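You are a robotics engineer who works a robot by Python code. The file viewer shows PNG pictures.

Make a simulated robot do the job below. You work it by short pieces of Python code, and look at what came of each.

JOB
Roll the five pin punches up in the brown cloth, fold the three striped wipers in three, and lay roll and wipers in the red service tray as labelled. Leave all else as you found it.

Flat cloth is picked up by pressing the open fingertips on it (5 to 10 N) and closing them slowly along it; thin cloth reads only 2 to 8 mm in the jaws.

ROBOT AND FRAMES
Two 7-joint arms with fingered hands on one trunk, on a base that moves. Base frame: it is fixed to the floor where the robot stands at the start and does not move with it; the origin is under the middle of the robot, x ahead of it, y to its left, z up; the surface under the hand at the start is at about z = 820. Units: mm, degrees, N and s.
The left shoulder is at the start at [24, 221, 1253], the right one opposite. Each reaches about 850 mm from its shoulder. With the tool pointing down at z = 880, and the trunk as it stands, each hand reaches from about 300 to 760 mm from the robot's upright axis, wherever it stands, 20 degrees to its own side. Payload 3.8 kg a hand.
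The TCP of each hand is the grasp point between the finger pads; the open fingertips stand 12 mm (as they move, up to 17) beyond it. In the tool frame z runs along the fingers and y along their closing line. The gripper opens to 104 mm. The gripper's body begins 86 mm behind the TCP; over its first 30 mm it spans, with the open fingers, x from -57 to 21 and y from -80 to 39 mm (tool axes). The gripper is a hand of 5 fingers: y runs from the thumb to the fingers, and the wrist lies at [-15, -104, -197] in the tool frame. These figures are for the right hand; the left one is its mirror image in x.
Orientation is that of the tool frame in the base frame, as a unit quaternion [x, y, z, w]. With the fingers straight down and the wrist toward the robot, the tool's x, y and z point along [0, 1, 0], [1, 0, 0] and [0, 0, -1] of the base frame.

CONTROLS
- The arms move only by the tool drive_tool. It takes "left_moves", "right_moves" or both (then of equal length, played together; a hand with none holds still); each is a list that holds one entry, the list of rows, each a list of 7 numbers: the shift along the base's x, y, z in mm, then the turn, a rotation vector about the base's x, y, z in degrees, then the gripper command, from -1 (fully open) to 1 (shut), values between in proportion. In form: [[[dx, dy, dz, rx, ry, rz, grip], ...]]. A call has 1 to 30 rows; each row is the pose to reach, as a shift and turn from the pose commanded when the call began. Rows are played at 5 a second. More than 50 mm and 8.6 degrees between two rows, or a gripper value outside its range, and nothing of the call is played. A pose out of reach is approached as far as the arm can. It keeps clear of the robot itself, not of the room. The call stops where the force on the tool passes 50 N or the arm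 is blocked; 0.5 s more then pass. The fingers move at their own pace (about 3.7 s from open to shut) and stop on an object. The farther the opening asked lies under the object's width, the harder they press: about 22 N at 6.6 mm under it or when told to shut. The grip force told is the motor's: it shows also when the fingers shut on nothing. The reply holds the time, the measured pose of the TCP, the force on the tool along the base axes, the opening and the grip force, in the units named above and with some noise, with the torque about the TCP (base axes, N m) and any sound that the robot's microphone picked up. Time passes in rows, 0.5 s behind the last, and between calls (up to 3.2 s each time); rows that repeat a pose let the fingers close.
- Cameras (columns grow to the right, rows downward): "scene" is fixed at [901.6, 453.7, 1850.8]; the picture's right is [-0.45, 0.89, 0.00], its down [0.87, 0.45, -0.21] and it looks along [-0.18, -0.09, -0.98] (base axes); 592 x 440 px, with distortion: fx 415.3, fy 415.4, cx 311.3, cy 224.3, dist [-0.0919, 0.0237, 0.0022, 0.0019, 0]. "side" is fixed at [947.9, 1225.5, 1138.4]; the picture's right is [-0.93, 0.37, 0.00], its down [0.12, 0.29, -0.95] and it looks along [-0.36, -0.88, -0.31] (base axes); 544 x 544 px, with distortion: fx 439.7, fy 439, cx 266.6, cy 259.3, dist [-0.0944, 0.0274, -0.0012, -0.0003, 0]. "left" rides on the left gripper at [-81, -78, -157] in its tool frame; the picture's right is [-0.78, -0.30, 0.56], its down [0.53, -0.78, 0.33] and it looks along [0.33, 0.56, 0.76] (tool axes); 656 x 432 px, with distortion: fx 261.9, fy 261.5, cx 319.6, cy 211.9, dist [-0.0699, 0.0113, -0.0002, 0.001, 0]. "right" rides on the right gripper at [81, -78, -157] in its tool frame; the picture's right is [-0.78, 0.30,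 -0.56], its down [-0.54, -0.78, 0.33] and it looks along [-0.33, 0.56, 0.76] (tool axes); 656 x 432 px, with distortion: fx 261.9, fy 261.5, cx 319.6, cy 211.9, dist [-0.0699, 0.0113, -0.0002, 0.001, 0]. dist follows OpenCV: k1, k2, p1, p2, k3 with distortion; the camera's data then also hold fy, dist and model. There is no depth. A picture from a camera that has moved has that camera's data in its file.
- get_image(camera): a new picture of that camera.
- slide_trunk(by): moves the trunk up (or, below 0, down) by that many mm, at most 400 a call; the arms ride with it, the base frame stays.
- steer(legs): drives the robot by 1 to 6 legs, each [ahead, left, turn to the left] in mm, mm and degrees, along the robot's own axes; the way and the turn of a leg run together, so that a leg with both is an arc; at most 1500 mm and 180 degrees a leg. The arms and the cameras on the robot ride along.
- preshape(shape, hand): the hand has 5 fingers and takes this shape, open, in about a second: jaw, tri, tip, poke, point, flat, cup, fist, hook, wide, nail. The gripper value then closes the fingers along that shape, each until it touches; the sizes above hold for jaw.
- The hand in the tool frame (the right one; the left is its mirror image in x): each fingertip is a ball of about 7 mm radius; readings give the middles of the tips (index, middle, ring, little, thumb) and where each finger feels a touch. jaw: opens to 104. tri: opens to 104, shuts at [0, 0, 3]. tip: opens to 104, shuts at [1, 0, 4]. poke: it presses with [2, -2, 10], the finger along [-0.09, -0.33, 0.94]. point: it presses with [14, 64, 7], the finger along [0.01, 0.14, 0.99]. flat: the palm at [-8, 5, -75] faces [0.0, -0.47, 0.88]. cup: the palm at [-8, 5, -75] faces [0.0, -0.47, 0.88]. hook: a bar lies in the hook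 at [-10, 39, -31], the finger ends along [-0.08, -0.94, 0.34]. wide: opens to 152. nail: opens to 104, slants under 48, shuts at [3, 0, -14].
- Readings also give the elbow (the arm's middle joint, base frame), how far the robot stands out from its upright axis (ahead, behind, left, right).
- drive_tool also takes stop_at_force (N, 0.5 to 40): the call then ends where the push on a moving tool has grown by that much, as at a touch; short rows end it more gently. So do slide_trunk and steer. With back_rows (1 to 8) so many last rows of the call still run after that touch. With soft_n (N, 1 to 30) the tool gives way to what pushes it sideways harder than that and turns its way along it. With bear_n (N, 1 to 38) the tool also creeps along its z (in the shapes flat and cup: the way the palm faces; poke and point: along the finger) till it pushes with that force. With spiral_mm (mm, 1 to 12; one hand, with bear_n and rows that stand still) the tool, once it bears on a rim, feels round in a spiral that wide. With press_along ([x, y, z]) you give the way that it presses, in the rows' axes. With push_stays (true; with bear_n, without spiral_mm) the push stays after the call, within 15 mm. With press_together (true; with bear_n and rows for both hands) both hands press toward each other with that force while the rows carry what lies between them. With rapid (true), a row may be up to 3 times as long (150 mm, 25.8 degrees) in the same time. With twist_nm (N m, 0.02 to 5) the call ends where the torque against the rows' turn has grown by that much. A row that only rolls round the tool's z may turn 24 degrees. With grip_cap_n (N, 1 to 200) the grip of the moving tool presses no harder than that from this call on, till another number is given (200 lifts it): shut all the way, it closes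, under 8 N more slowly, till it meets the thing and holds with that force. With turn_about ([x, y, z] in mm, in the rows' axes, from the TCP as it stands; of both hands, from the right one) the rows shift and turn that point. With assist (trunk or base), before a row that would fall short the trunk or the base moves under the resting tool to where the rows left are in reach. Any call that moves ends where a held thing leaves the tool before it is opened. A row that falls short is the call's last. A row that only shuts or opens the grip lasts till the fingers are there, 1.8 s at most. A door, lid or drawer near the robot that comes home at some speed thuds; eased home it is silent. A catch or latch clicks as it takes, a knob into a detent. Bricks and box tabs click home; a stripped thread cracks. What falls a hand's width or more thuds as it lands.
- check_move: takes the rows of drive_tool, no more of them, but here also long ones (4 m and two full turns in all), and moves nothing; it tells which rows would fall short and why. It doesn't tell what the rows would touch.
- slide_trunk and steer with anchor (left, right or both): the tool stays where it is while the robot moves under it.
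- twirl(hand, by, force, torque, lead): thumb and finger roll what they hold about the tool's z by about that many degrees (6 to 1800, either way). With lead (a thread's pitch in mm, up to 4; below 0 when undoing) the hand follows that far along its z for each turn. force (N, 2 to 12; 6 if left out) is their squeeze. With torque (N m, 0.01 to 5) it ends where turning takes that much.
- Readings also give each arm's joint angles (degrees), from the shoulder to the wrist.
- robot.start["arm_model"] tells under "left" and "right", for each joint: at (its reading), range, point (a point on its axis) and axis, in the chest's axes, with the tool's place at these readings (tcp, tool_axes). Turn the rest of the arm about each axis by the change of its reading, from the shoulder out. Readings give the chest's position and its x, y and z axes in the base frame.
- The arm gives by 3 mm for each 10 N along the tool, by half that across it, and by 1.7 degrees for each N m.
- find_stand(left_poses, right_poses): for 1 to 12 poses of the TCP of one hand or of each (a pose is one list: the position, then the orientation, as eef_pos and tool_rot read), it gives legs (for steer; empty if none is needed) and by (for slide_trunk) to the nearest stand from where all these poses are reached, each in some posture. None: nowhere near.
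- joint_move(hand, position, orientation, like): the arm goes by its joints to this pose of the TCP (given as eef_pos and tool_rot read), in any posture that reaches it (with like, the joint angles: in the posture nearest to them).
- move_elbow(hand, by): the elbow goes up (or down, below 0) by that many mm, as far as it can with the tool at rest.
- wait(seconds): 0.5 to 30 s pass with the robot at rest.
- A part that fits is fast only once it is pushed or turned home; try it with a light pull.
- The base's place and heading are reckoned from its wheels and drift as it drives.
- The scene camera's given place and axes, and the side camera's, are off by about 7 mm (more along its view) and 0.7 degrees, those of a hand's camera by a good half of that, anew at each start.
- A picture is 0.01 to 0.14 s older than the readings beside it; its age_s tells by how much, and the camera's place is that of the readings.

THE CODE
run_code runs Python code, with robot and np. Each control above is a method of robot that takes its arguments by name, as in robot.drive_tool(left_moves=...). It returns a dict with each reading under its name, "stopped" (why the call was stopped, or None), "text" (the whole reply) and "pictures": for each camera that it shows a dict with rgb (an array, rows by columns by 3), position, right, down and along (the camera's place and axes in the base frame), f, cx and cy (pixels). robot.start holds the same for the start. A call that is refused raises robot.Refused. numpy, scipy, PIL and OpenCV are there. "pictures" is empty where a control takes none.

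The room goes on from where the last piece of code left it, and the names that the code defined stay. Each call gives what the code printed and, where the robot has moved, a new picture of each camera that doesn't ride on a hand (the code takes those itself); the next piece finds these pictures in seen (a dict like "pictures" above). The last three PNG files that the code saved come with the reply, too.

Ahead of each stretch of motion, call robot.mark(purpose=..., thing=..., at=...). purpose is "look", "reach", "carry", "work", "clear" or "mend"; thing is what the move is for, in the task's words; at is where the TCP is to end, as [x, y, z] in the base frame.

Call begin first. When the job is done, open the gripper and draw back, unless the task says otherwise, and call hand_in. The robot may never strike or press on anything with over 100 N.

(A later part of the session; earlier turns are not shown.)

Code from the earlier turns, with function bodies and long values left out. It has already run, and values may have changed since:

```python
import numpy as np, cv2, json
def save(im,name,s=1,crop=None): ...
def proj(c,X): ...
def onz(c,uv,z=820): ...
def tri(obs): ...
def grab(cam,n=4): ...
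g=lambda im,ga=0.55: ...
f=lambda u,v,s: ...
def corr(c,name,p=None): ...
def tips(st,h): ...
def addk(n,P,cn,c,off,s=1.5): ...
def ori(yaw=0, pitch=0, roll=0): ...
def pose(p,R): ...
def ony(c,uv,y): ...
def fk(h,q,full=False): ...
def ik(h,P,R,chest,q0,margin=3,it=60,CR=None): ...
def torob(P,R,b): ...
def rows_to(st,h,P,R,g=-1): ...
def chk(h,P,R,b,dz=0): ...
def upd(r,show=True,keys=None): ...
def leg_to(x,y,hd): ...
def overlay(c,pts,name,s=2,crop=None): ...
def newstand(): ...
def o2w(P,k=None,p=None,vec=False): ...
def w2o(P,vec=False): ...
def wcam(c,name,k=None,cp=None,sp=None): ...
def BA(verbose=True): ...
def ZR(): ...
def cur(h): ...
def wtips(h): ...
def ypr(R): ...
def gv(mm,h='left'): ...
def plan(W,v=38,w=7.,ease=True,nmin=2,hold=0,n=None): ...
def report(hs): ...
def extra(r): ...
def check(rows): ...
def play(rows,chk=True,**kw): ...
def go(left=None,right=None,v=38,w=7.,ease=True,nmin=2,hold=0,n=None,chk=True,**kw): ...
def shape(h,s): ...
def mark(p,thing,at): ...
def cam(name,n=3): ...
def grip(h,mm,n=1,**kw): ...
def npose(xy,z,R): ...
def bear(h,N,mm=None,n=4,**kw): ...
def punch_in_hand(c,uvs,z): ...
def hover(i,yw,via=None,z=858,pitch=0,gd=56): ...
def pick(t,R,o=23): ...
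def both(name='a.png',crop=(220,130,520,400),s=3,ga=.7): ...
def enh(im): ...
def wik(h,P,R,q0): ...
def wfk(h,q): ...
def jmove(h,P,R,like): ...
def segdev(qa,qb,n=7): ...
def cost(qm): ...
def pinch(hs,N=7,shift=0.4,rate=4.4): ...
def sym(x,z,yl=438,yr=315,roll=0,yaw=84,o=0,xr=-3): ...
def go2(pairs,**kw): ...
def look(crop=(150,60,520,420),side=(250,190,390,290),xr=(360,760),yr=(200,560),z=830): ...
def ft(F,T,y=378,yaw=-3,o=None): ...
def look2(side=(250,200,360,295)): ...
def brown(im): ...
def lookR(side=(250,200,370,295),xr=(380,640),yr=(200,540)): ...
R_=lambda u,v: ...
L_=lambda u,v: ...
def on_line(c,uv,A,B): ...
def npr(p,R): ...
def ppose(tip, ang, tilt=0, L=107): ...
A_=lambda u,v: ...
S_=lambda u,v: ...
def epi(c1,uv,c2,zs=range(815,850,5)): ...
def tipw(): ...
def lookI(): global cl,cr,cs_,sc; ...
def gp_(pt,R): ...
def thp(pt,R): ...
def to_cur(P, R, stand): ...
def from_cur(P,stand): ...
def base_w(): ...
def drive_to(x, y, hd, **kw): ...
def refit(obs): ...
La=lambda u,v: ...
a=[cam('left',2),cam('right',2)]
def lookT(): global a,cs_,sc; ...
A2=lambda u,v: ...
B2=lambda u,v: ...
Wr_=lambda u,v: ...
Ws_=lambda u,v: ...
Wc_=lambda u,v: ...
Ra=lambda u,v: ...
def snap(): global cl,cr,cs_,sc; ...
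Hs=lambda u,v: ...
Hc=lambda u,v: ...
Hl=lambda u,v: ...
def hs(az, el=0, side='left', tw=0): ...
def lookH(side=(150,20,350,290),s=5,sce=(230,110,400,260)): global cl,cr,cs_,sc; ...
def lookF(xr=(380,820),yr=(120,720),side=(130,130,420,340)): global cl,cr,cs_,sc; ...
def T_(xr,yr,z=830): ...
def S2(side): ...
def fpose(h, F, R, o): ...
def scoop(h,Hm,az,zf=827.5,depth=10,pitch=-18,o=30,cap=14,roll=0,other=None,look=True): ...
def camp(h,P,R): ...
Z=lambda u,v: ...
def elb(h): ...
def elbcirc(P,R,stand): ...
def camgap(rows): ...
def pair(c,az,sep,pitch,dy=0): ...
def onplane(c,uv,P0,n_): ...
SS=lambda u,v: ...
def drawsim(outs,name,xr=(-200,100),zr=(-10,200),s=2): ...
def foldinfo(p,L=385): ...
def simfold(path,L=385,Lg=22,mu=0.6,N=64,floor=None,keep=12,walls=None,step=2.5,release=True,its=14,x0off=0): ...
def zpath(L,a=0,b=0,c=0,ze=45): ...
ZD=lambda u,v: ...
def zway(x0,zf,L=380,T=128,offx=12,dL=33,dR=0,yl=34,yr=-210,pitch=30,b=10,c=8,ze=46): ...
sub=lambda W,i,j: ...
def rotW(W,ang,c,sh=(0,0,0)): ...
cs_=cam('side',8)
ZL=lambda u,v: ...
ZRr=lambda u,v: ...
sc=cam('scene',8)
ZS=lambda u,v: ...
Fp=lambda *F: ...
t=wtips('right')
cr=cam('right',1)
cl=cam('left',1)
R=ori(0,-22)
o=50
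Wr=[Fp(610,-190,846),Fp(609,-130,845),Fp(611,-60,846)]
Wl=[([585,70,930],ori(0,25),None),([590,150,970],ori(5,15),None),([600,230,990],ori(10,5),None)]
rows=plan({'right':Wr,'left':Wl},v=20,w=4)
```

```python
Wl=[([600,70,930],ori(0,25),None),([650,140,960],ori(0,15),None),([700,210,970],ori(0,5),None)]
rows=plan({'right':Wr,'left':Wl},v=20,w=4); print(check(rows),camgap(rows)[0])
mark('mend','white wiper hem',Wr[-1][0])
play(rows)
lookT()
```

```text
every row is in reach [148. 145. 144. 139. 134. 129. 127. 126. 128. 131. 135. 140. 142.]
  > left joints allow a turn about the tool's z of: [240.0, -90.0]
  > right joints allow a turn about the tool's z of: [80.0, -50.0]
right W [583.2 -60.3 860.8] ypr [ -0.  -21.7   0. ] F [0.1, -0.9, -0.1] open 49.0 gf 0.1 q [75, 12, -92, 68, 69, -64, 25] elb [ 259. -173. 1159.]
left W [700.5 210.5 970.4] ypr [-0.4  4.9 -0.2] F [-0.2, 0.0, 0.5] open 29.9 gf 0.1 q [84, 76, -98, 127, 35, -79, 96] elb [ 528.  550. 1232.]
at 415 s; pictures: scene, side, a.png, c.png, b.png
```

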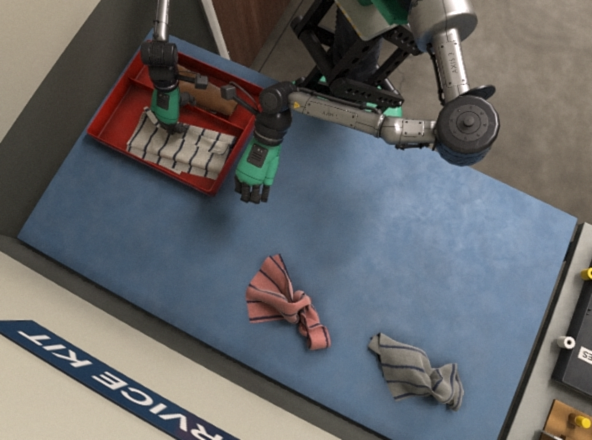

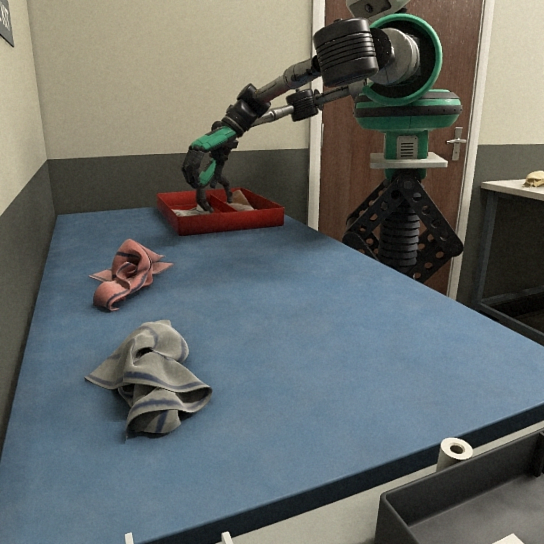

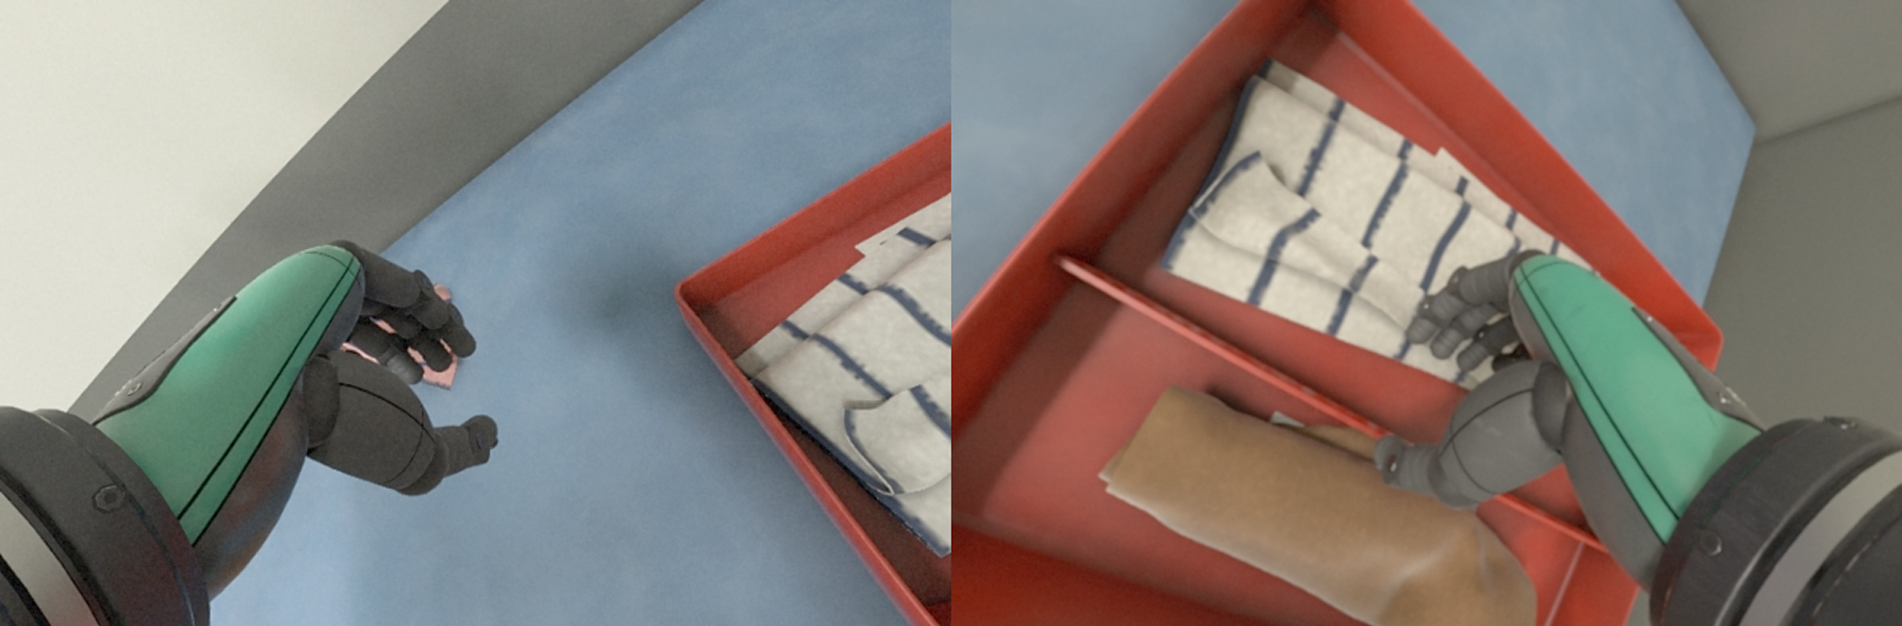

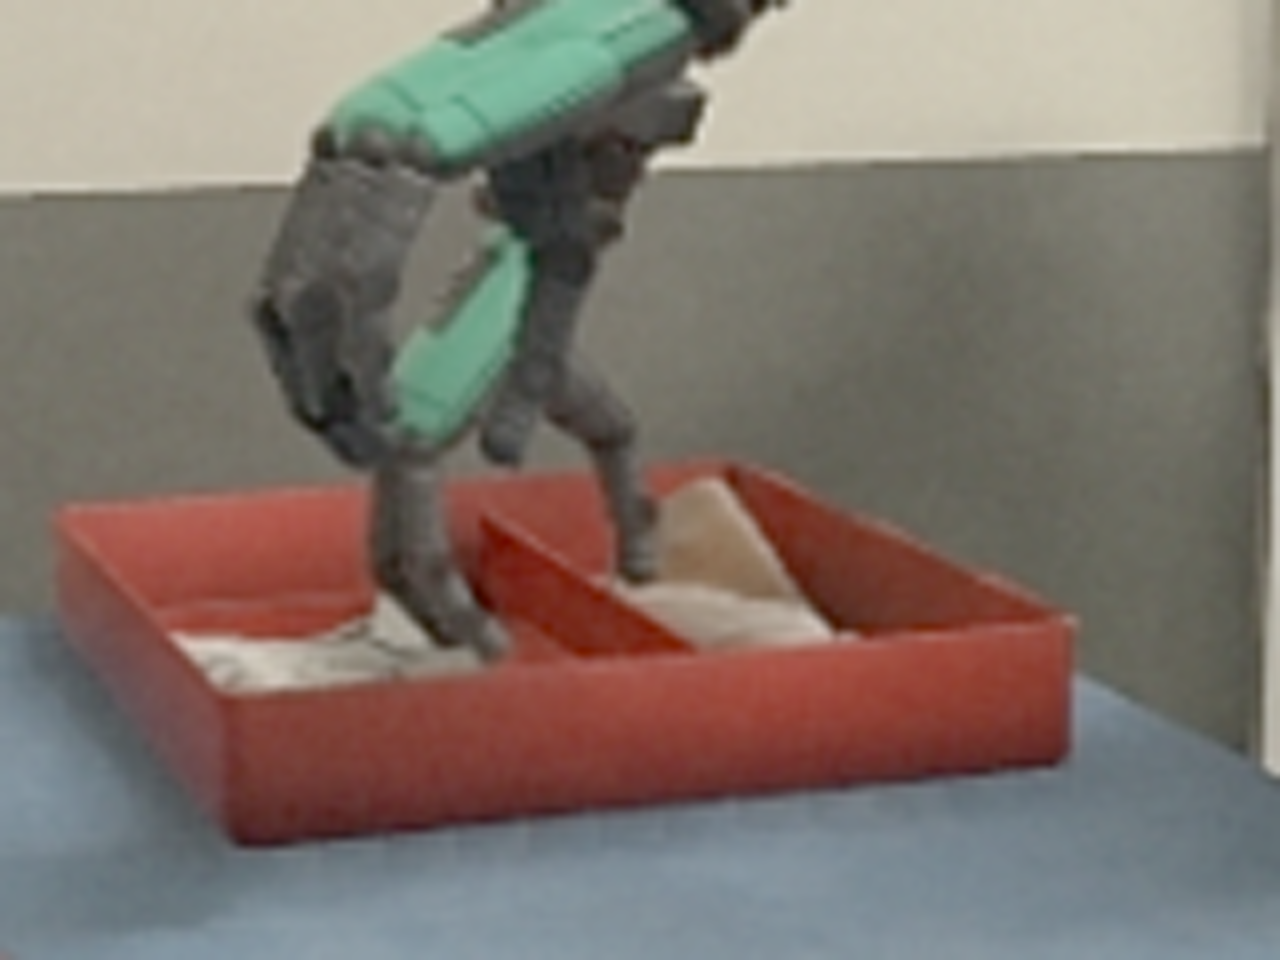

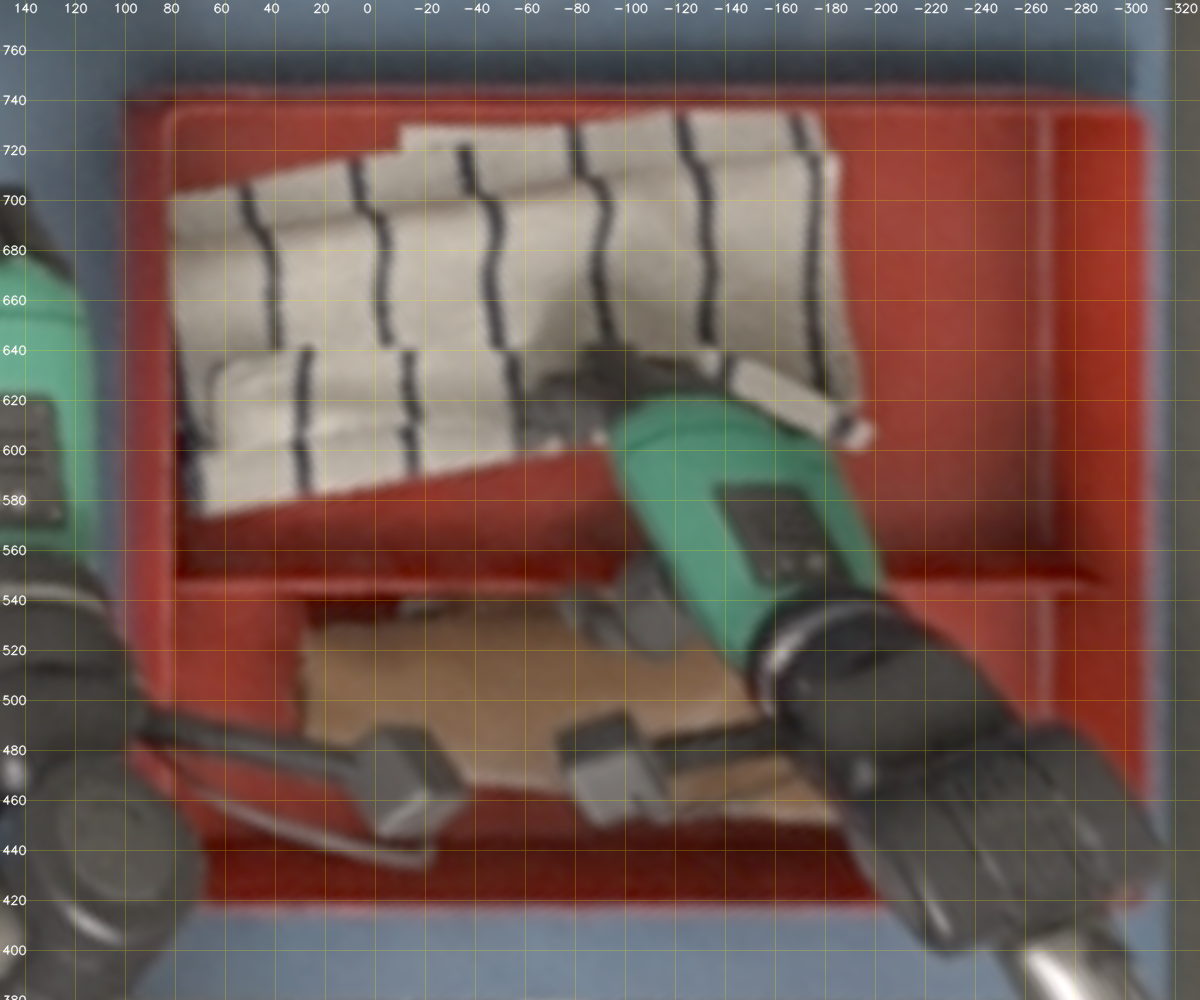

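```python
R=ori(0,-5)
mark('mend','white wiper corner',[610,-180,860])
go(right=[([586,-70,888],ori(0,-18),44),([600,-140,902],ori(0,-10),36),([606,-182,900],R,30)],v=22)
lookT(); cl,cr=a
t=wtips('right'); print(t[[0,1,4]])
overlay(dict(cr,rgb=g(cr['rgb'],.7)),{'i':t[0],'m':t[1],'t':t[4]},'a.png',3.5,crop=(0,50,420,380))
```

```text
> right joints allow a turn about the tool's z of: [100.0, -50.0]
right W [ 605.7 -182.2  900.6] ypr [-0.  -5.5  0.1] F [0.4, -0.6, 0.0] open 29.2 gf 0.0 q [75, 27, -87, 71, 70, -49, 13] elb [ 205. -226. 1169.]
[[ 625.8 -176.2  893.5]
 [ 627.5 -192.9  894.4]
 [ 585.  -182.7  899.6]]
at 417 s; pictures: scene, side, c.png, b.png, a.png
```

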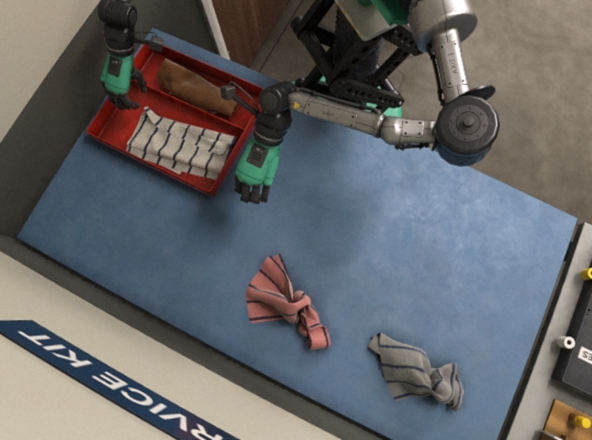

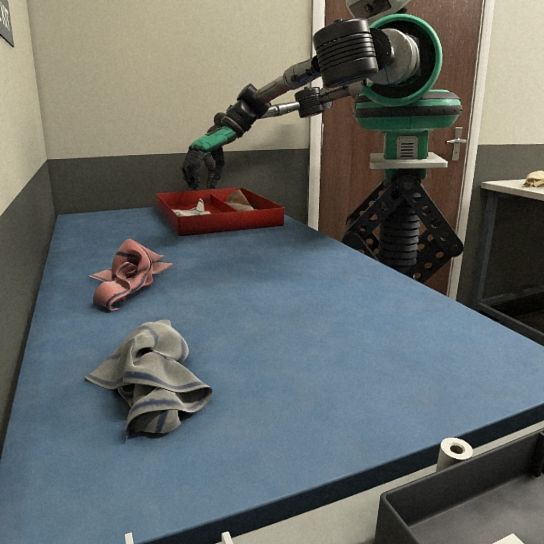

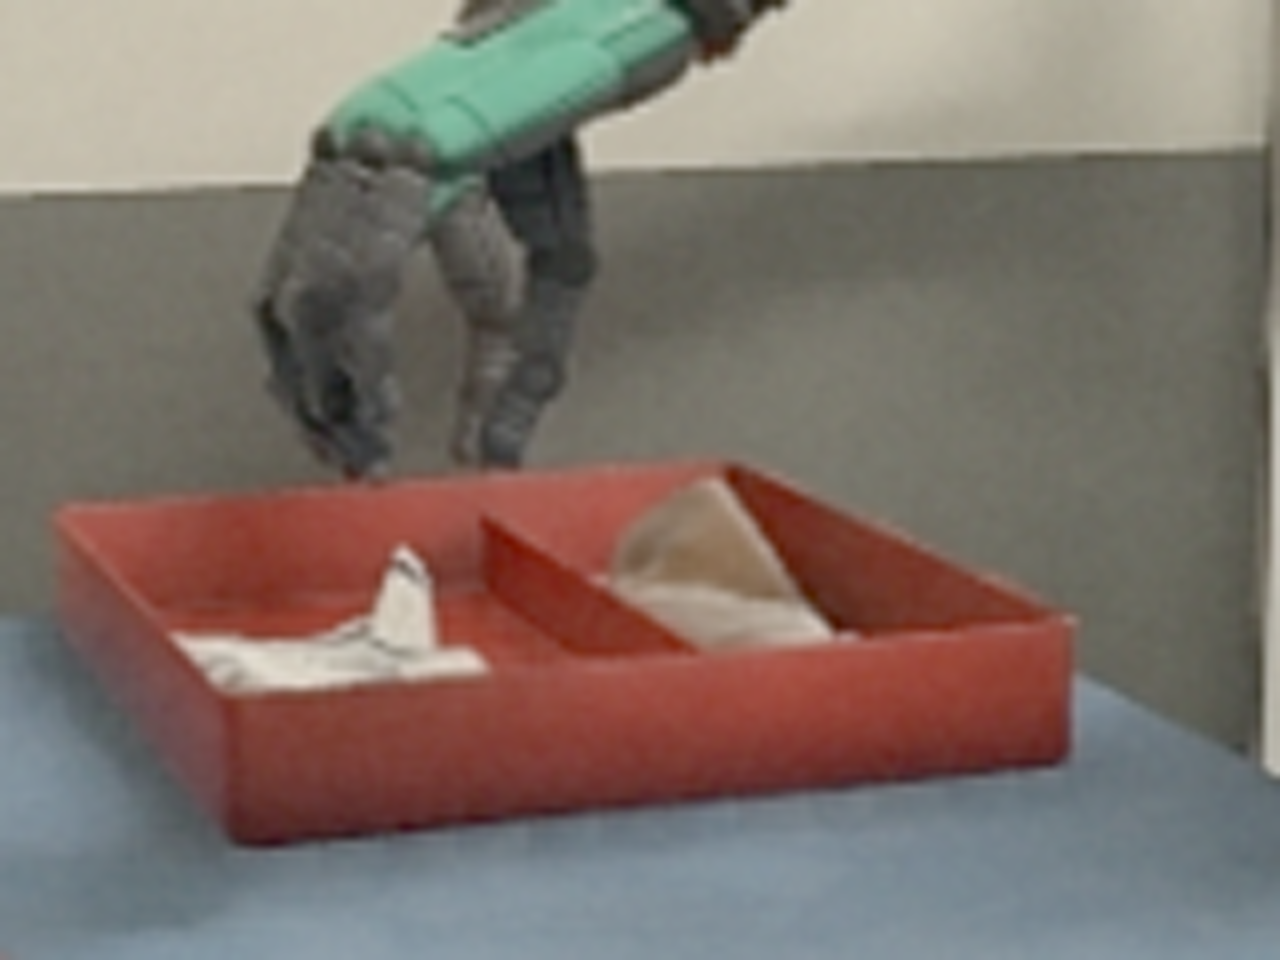

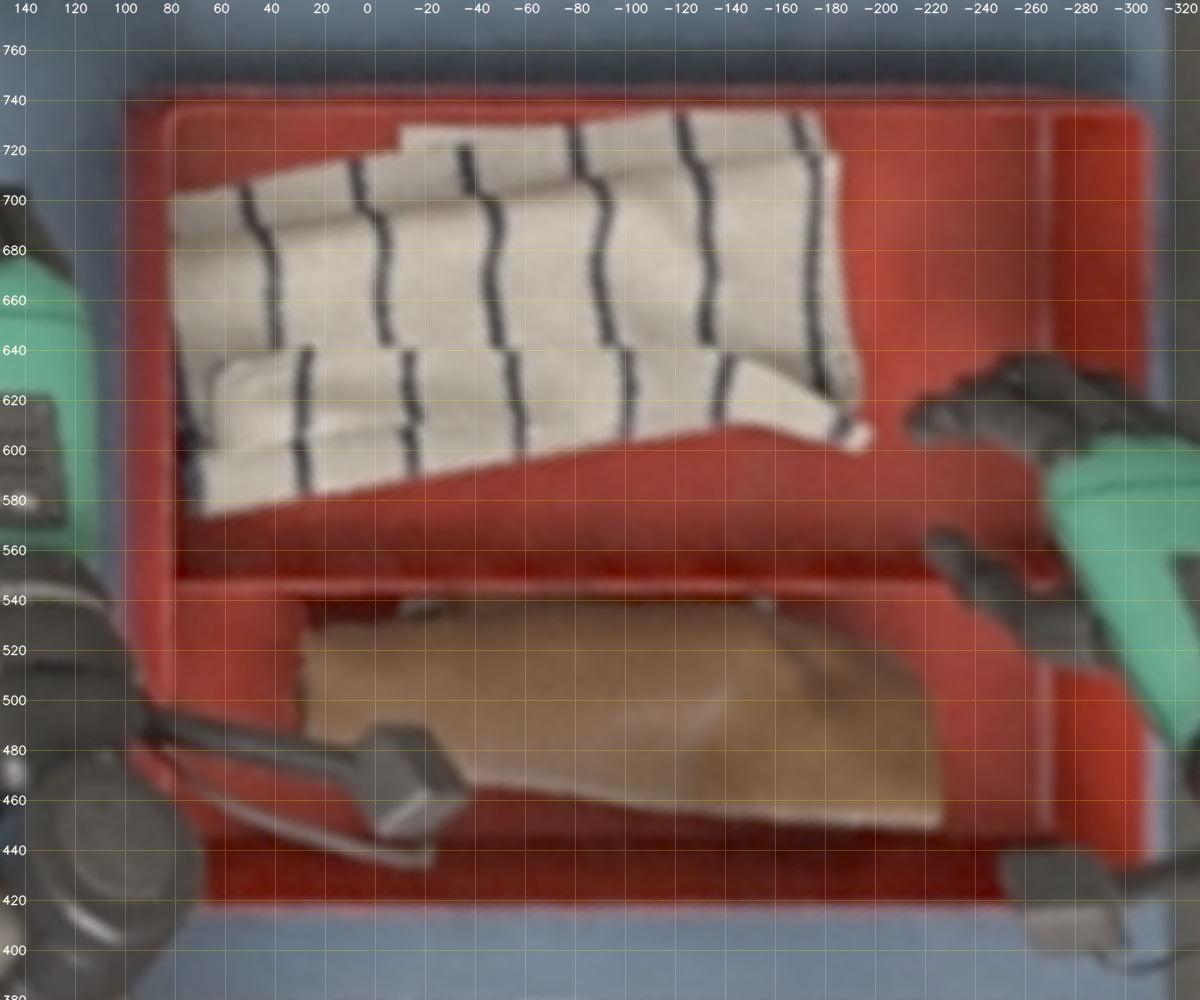

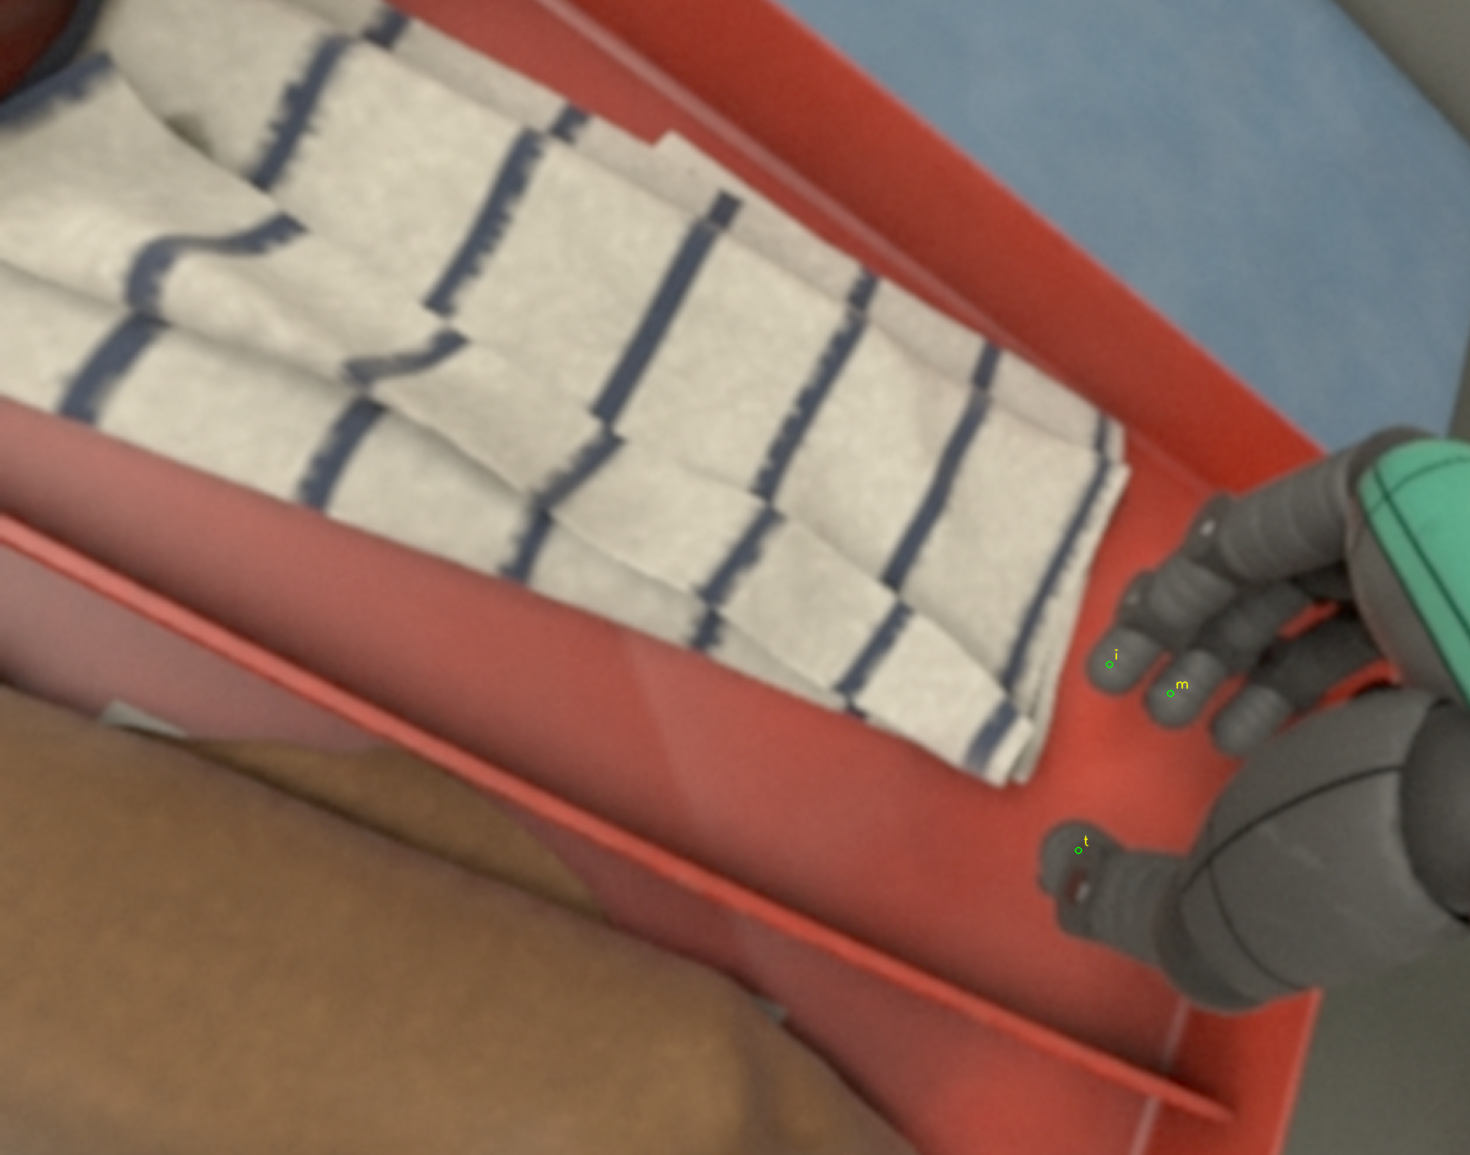

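```python
ZRr=lambda u,v:((u+.5)/3.5-.5,50+(v+.5)/3.5-.5); ZD=lambda u,v:(150+(u+.5)/8-.5,130+(v+.5)/8-.5); TT=lambda u,v:proj(sc,[780-v/2.5,150-u/2.5,835])
print('corner',tri([(cr,ZRr(1033,725)),(cs_,ZD(403,543)),(sc,TT(870,435))]))
print('corner',tri([(cr,ZRr(1033,725)),(cs_,ZD(403,543))]))
print('s1 top',tri([(cr,ZRr(1010,705)),(cs_,ZD(402,560)),(sc,TT(845,420))]))
print('s2 top',tri([(cr,ZRr(905,605)),(cs_,ZD(372,625)),(sc,TT(727,355))]))
print('base',tri([(cr,ZRr(1000,783)),(cs_,ZD(432,580))]),[onz(cr,ZRr(1000,783),z) for z in(830,838,846)])
```

```text
corner (array([ 615. , -177.7,  865. ]), [array([1.1, 0. ]), array([ 0.2, -0. ]), array([0.2, 0.2])])
corner (array([ 615.1, -177.1,  864.8]), [array([ 0.5, -0.4]), array([0.2, 0.1])])
s1 top (array([ 618.2, -171.9,  859.1]), [array([0.7, 0.1]), array([-0.2,  0. ]), array([ 0.4, -0.1])])
s2 top (array([ 637.2, -140.5,  837.8]), [array([ 1.4, -2.6]), array([0.5, 0.6]), array([-0.1, -0.7])])
base (array([ 602.9, -181.8,  847.8]), [array([ 0.1, -0.1]), array([0., 0.])]) [array([ 607.4, -188.5,  830. ]), array([ 605.3, -185.5,  838. ]), array([ 603.2, -182.4,  846. ])]
at 417 s; pictures: none, as the robot has not moved
```

```python
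R=ori(-30,-8); P=np.array([613.5,-174.5,860.5])
mark('mend','white wiper corner',P)
go(right=[(P+[0,0,18],R,26),(P,R,24)],v=12,w=6)
cr=cam('right',1); b_=cr['rgb'].copy()
grip('right',0,2,grip_cap_n=14)
cr=cam('right',1)
save(np.hstack([g(b_,.7)[170:380,190:410],g(cr['rgb'],.7)[170:380,190:410]]),'a.png',4)
```

```text
> right joints allow a turn about the tool's z of: [60.0, -70.0]
right W [ 613.7 -174.1  860.2] ypr [-29.9  -7.6  -0. ] F [0.2, -0.7, 0.2] open 25.9 gf 0.1 q [72, 20, -89, 67, 50, -58, 53] elb [ 230. -199. 1150.]
  > left_mean force: [-0.25, -0.06, 0.36]
  > right_mean force: [0.2, -0.64, 0.23]
  > right joints allow a turn about the tool's z of: [60.0, -70.0]
right W [ 613.7 -174.   860.4] ypr [-29.7  -7.6  -0. ] F [0.2, -0.6, 0.3] open 0.0 gf 14.4 q [72, 20, -89, 67, 50, -58, 53] elb [ 230. -199. 1150.]
at 421 s; pictures: scene, side, a.png
```

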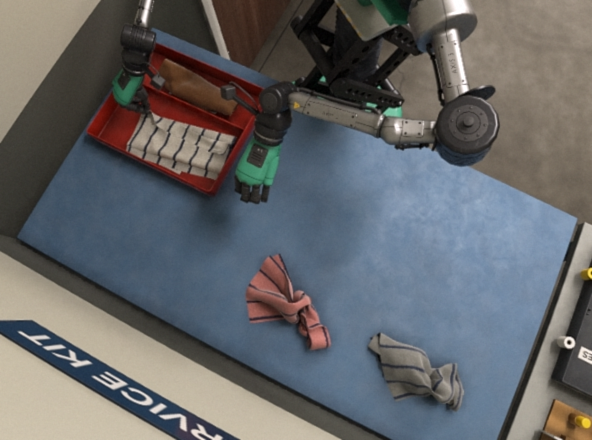

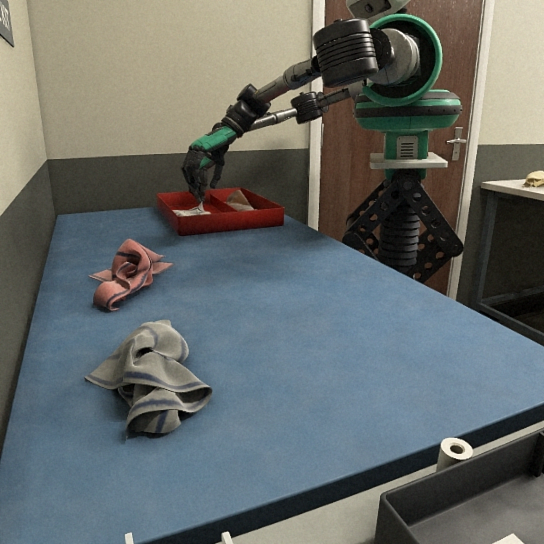

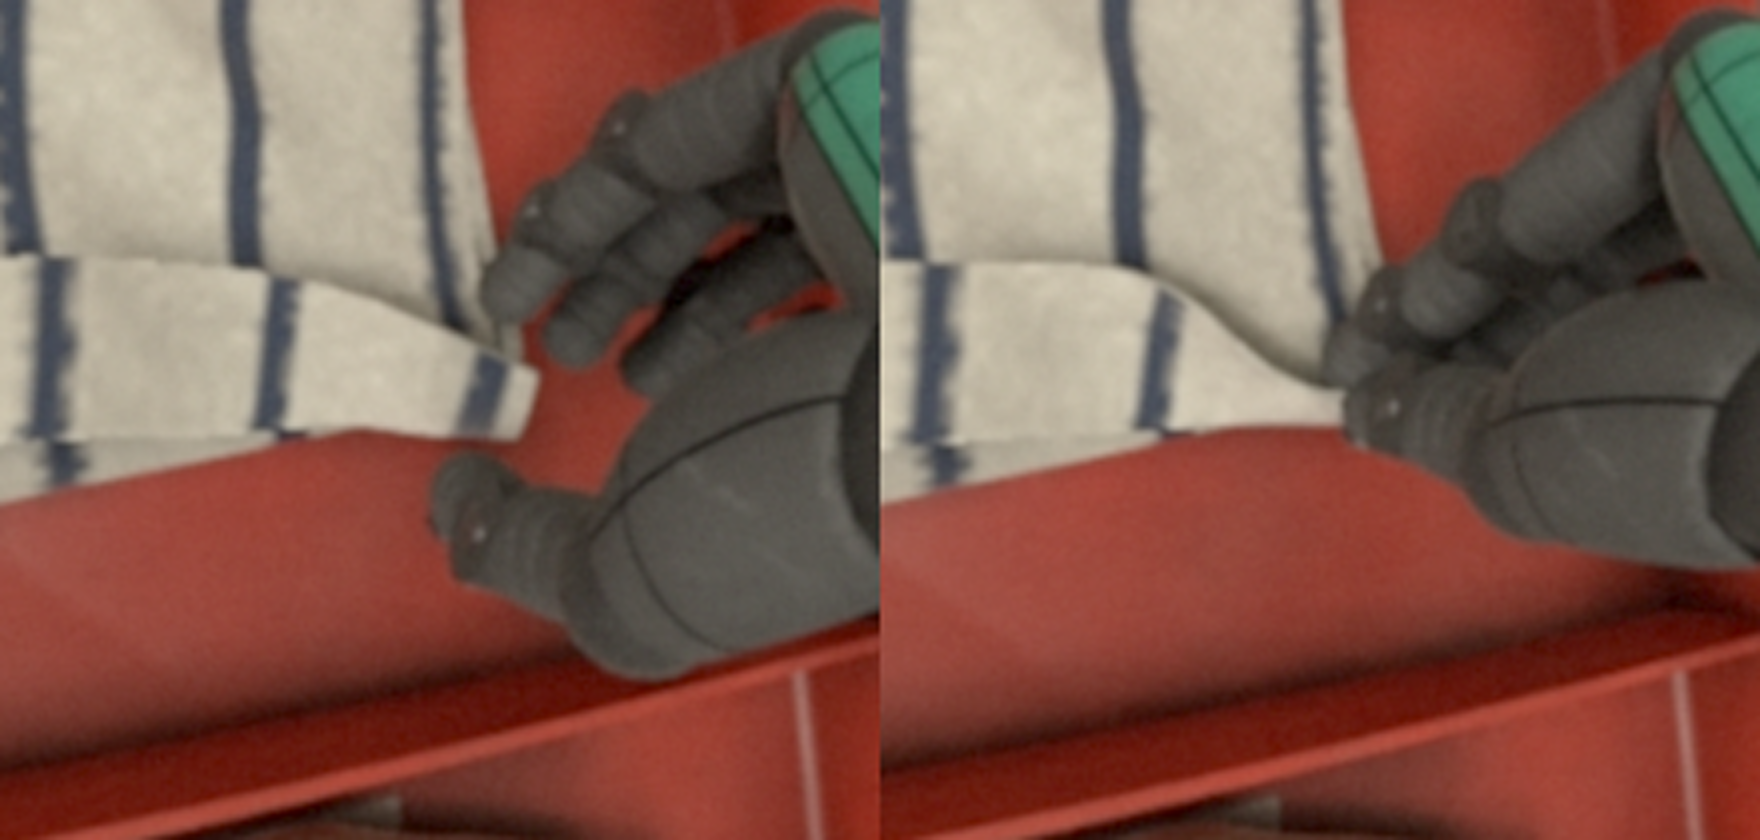

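```python
W={'right':[([614,-195,866],ori(-20,-6),None),([616,-224,874],ori(-5,-4),None)],'left':[([670,110,940],ori(0,-5),30),([632,20,890],ori(0,-14),30)]}
rows=plan(W,v=20,w=5); print(check(rows),camgap(rows)[0])
mark('mend','white wiper corner',[632,20,890])
play(rows)
lookT(); cl,cr=a
t=wtips('left'); print(t[[0,1,4]])
overlay(dict(cl,rgb=g(cl['rgb'],.7)),{'i':t[0],'m':t[1],'t':t[4]},'a.png',4,crop=(250,80,656,380))
```

```text
every row is in reach [221. 208. 194. 180. 167. 154. 142. 131. 120. 109. 100.  92.  89.]
  > left joints allow a turn about the tool's z of: [160.0, -90.0]
  > right joints allow a turn about the tool's z of: [90.0, -40.0]
right W [ 616.1 -223.9  874.1] ypr [-5.  -4.2 -0.1] F [0.2, -0.3, 0.0] open 0.0 gf 14.2 q [73, 24, -86, 61, 70, -45, 10] elb [ 212. -216. 1158.]
left W [631.5  20.  889.7] ypr [  0.1 -14.1   0.3] F [-0.3, 0.2, 0.0] open 29.9 gf 0.0 q [80, 35, -97, 95, 55, -80, 101] elb [ 580.  359. 1190.]
[[651.3  13.7 880.5]
 [652.3  31.3 879.7]
 [608.   19.6 893.2]]
at 425 s; pictures: scene, side, c.png, b.png, a.png
```

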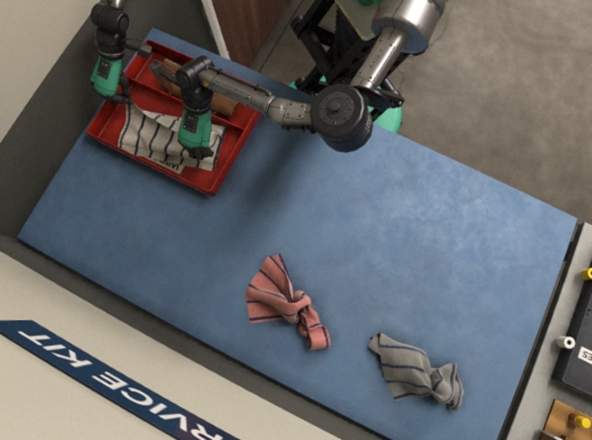

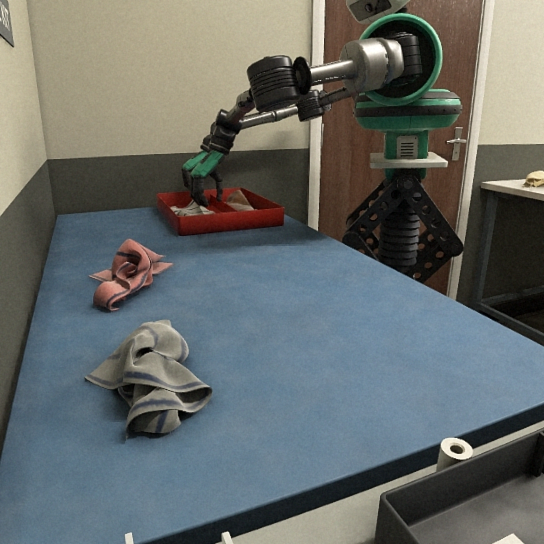

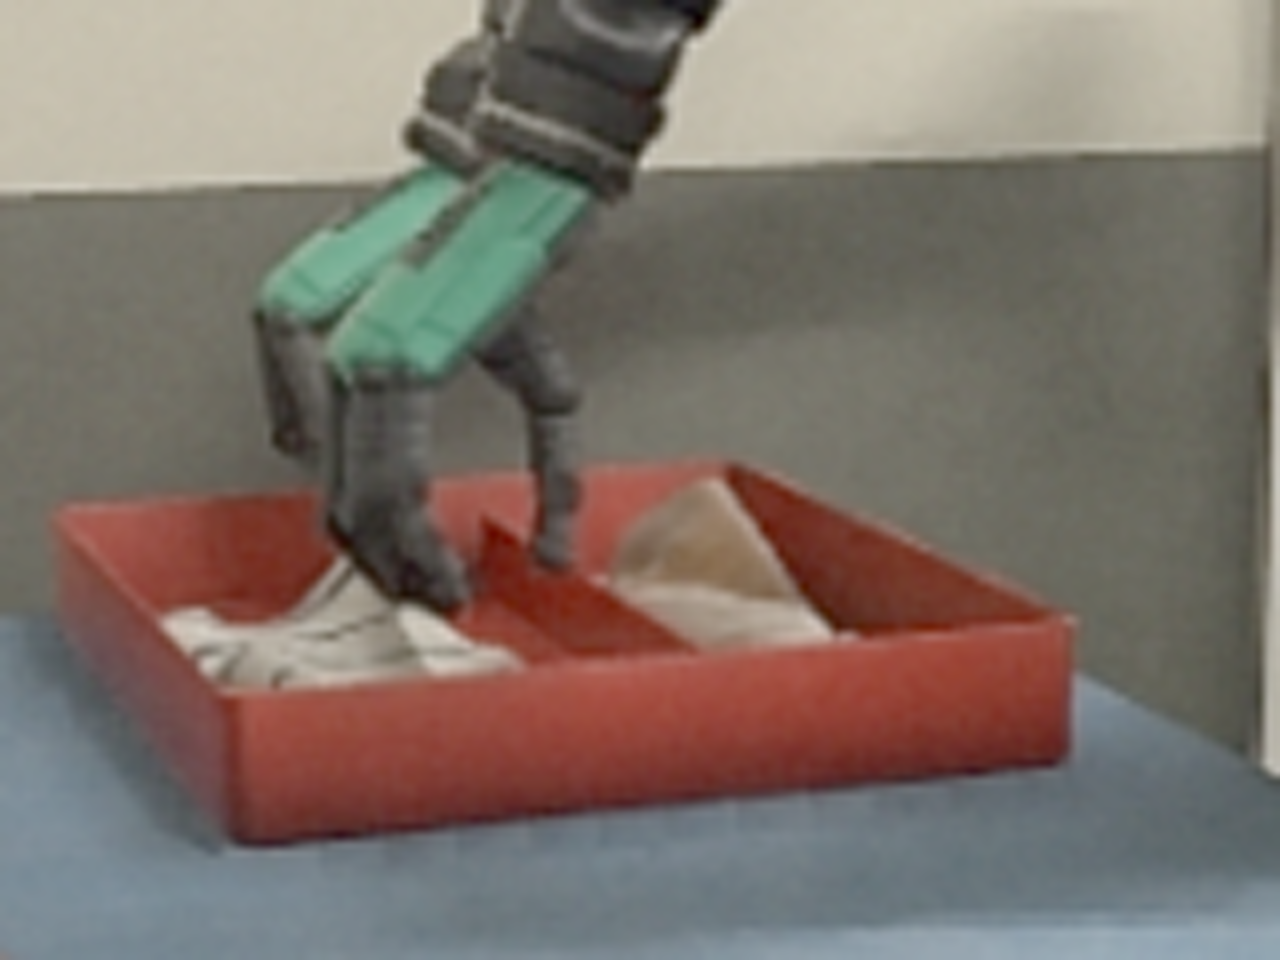

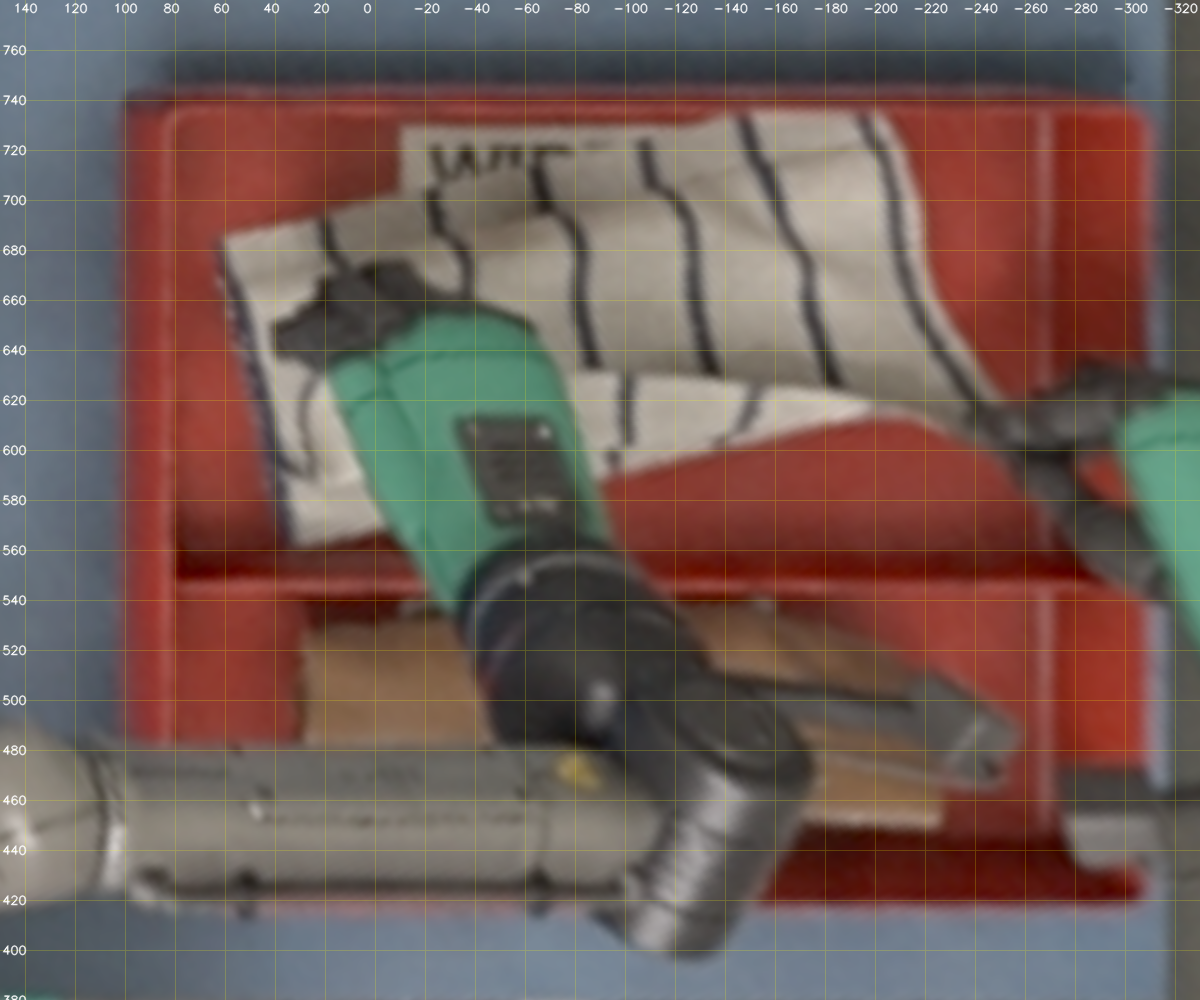

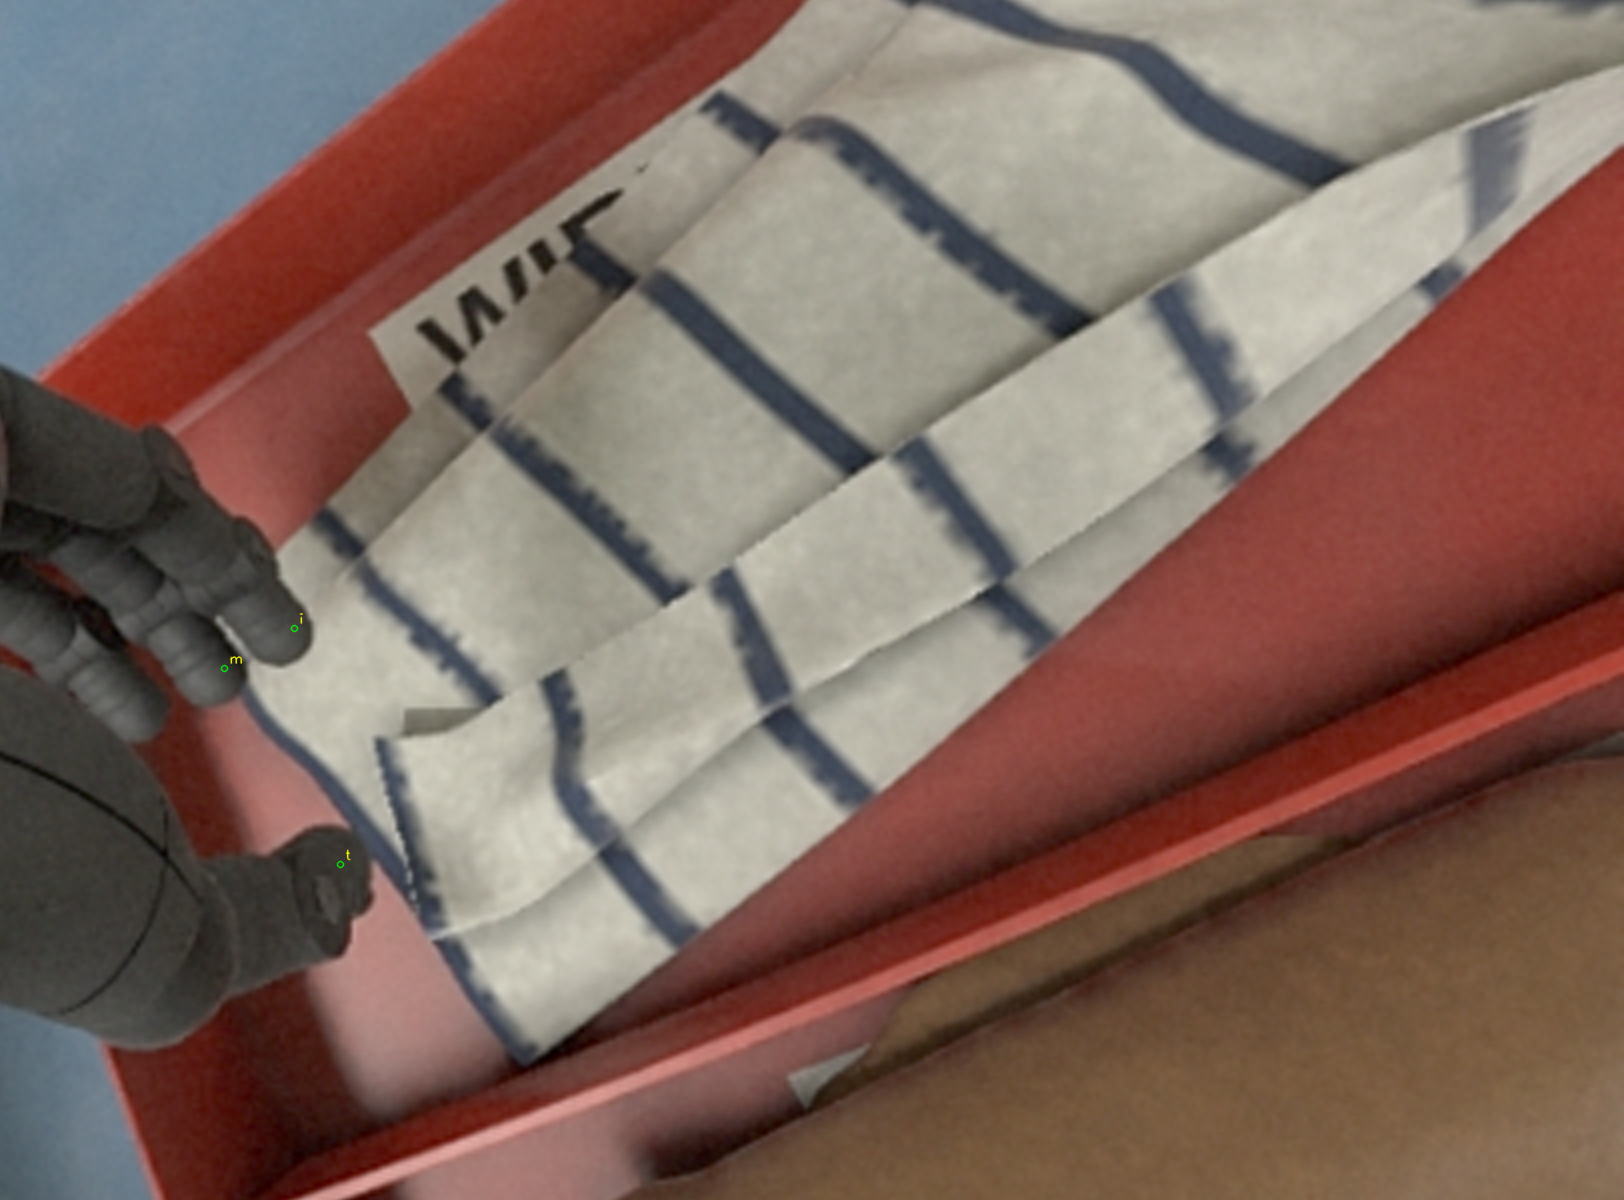

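```python
cr=cam('right',4); sc=cam('scene',6); cl=cam('left',4)
save(g(cr['rgb'],.8),'a.png',4.5,crop=(0,60,360,330))
save(g(cl['rgb'],.9),'b.png',12,crop=(325,235,445,350))
save(g(sc['rgb'],.8),'c.png',12,crop=(100,85,235,185))
```

```text
at 425 s; pictures: a.png, b.png, c.png
```

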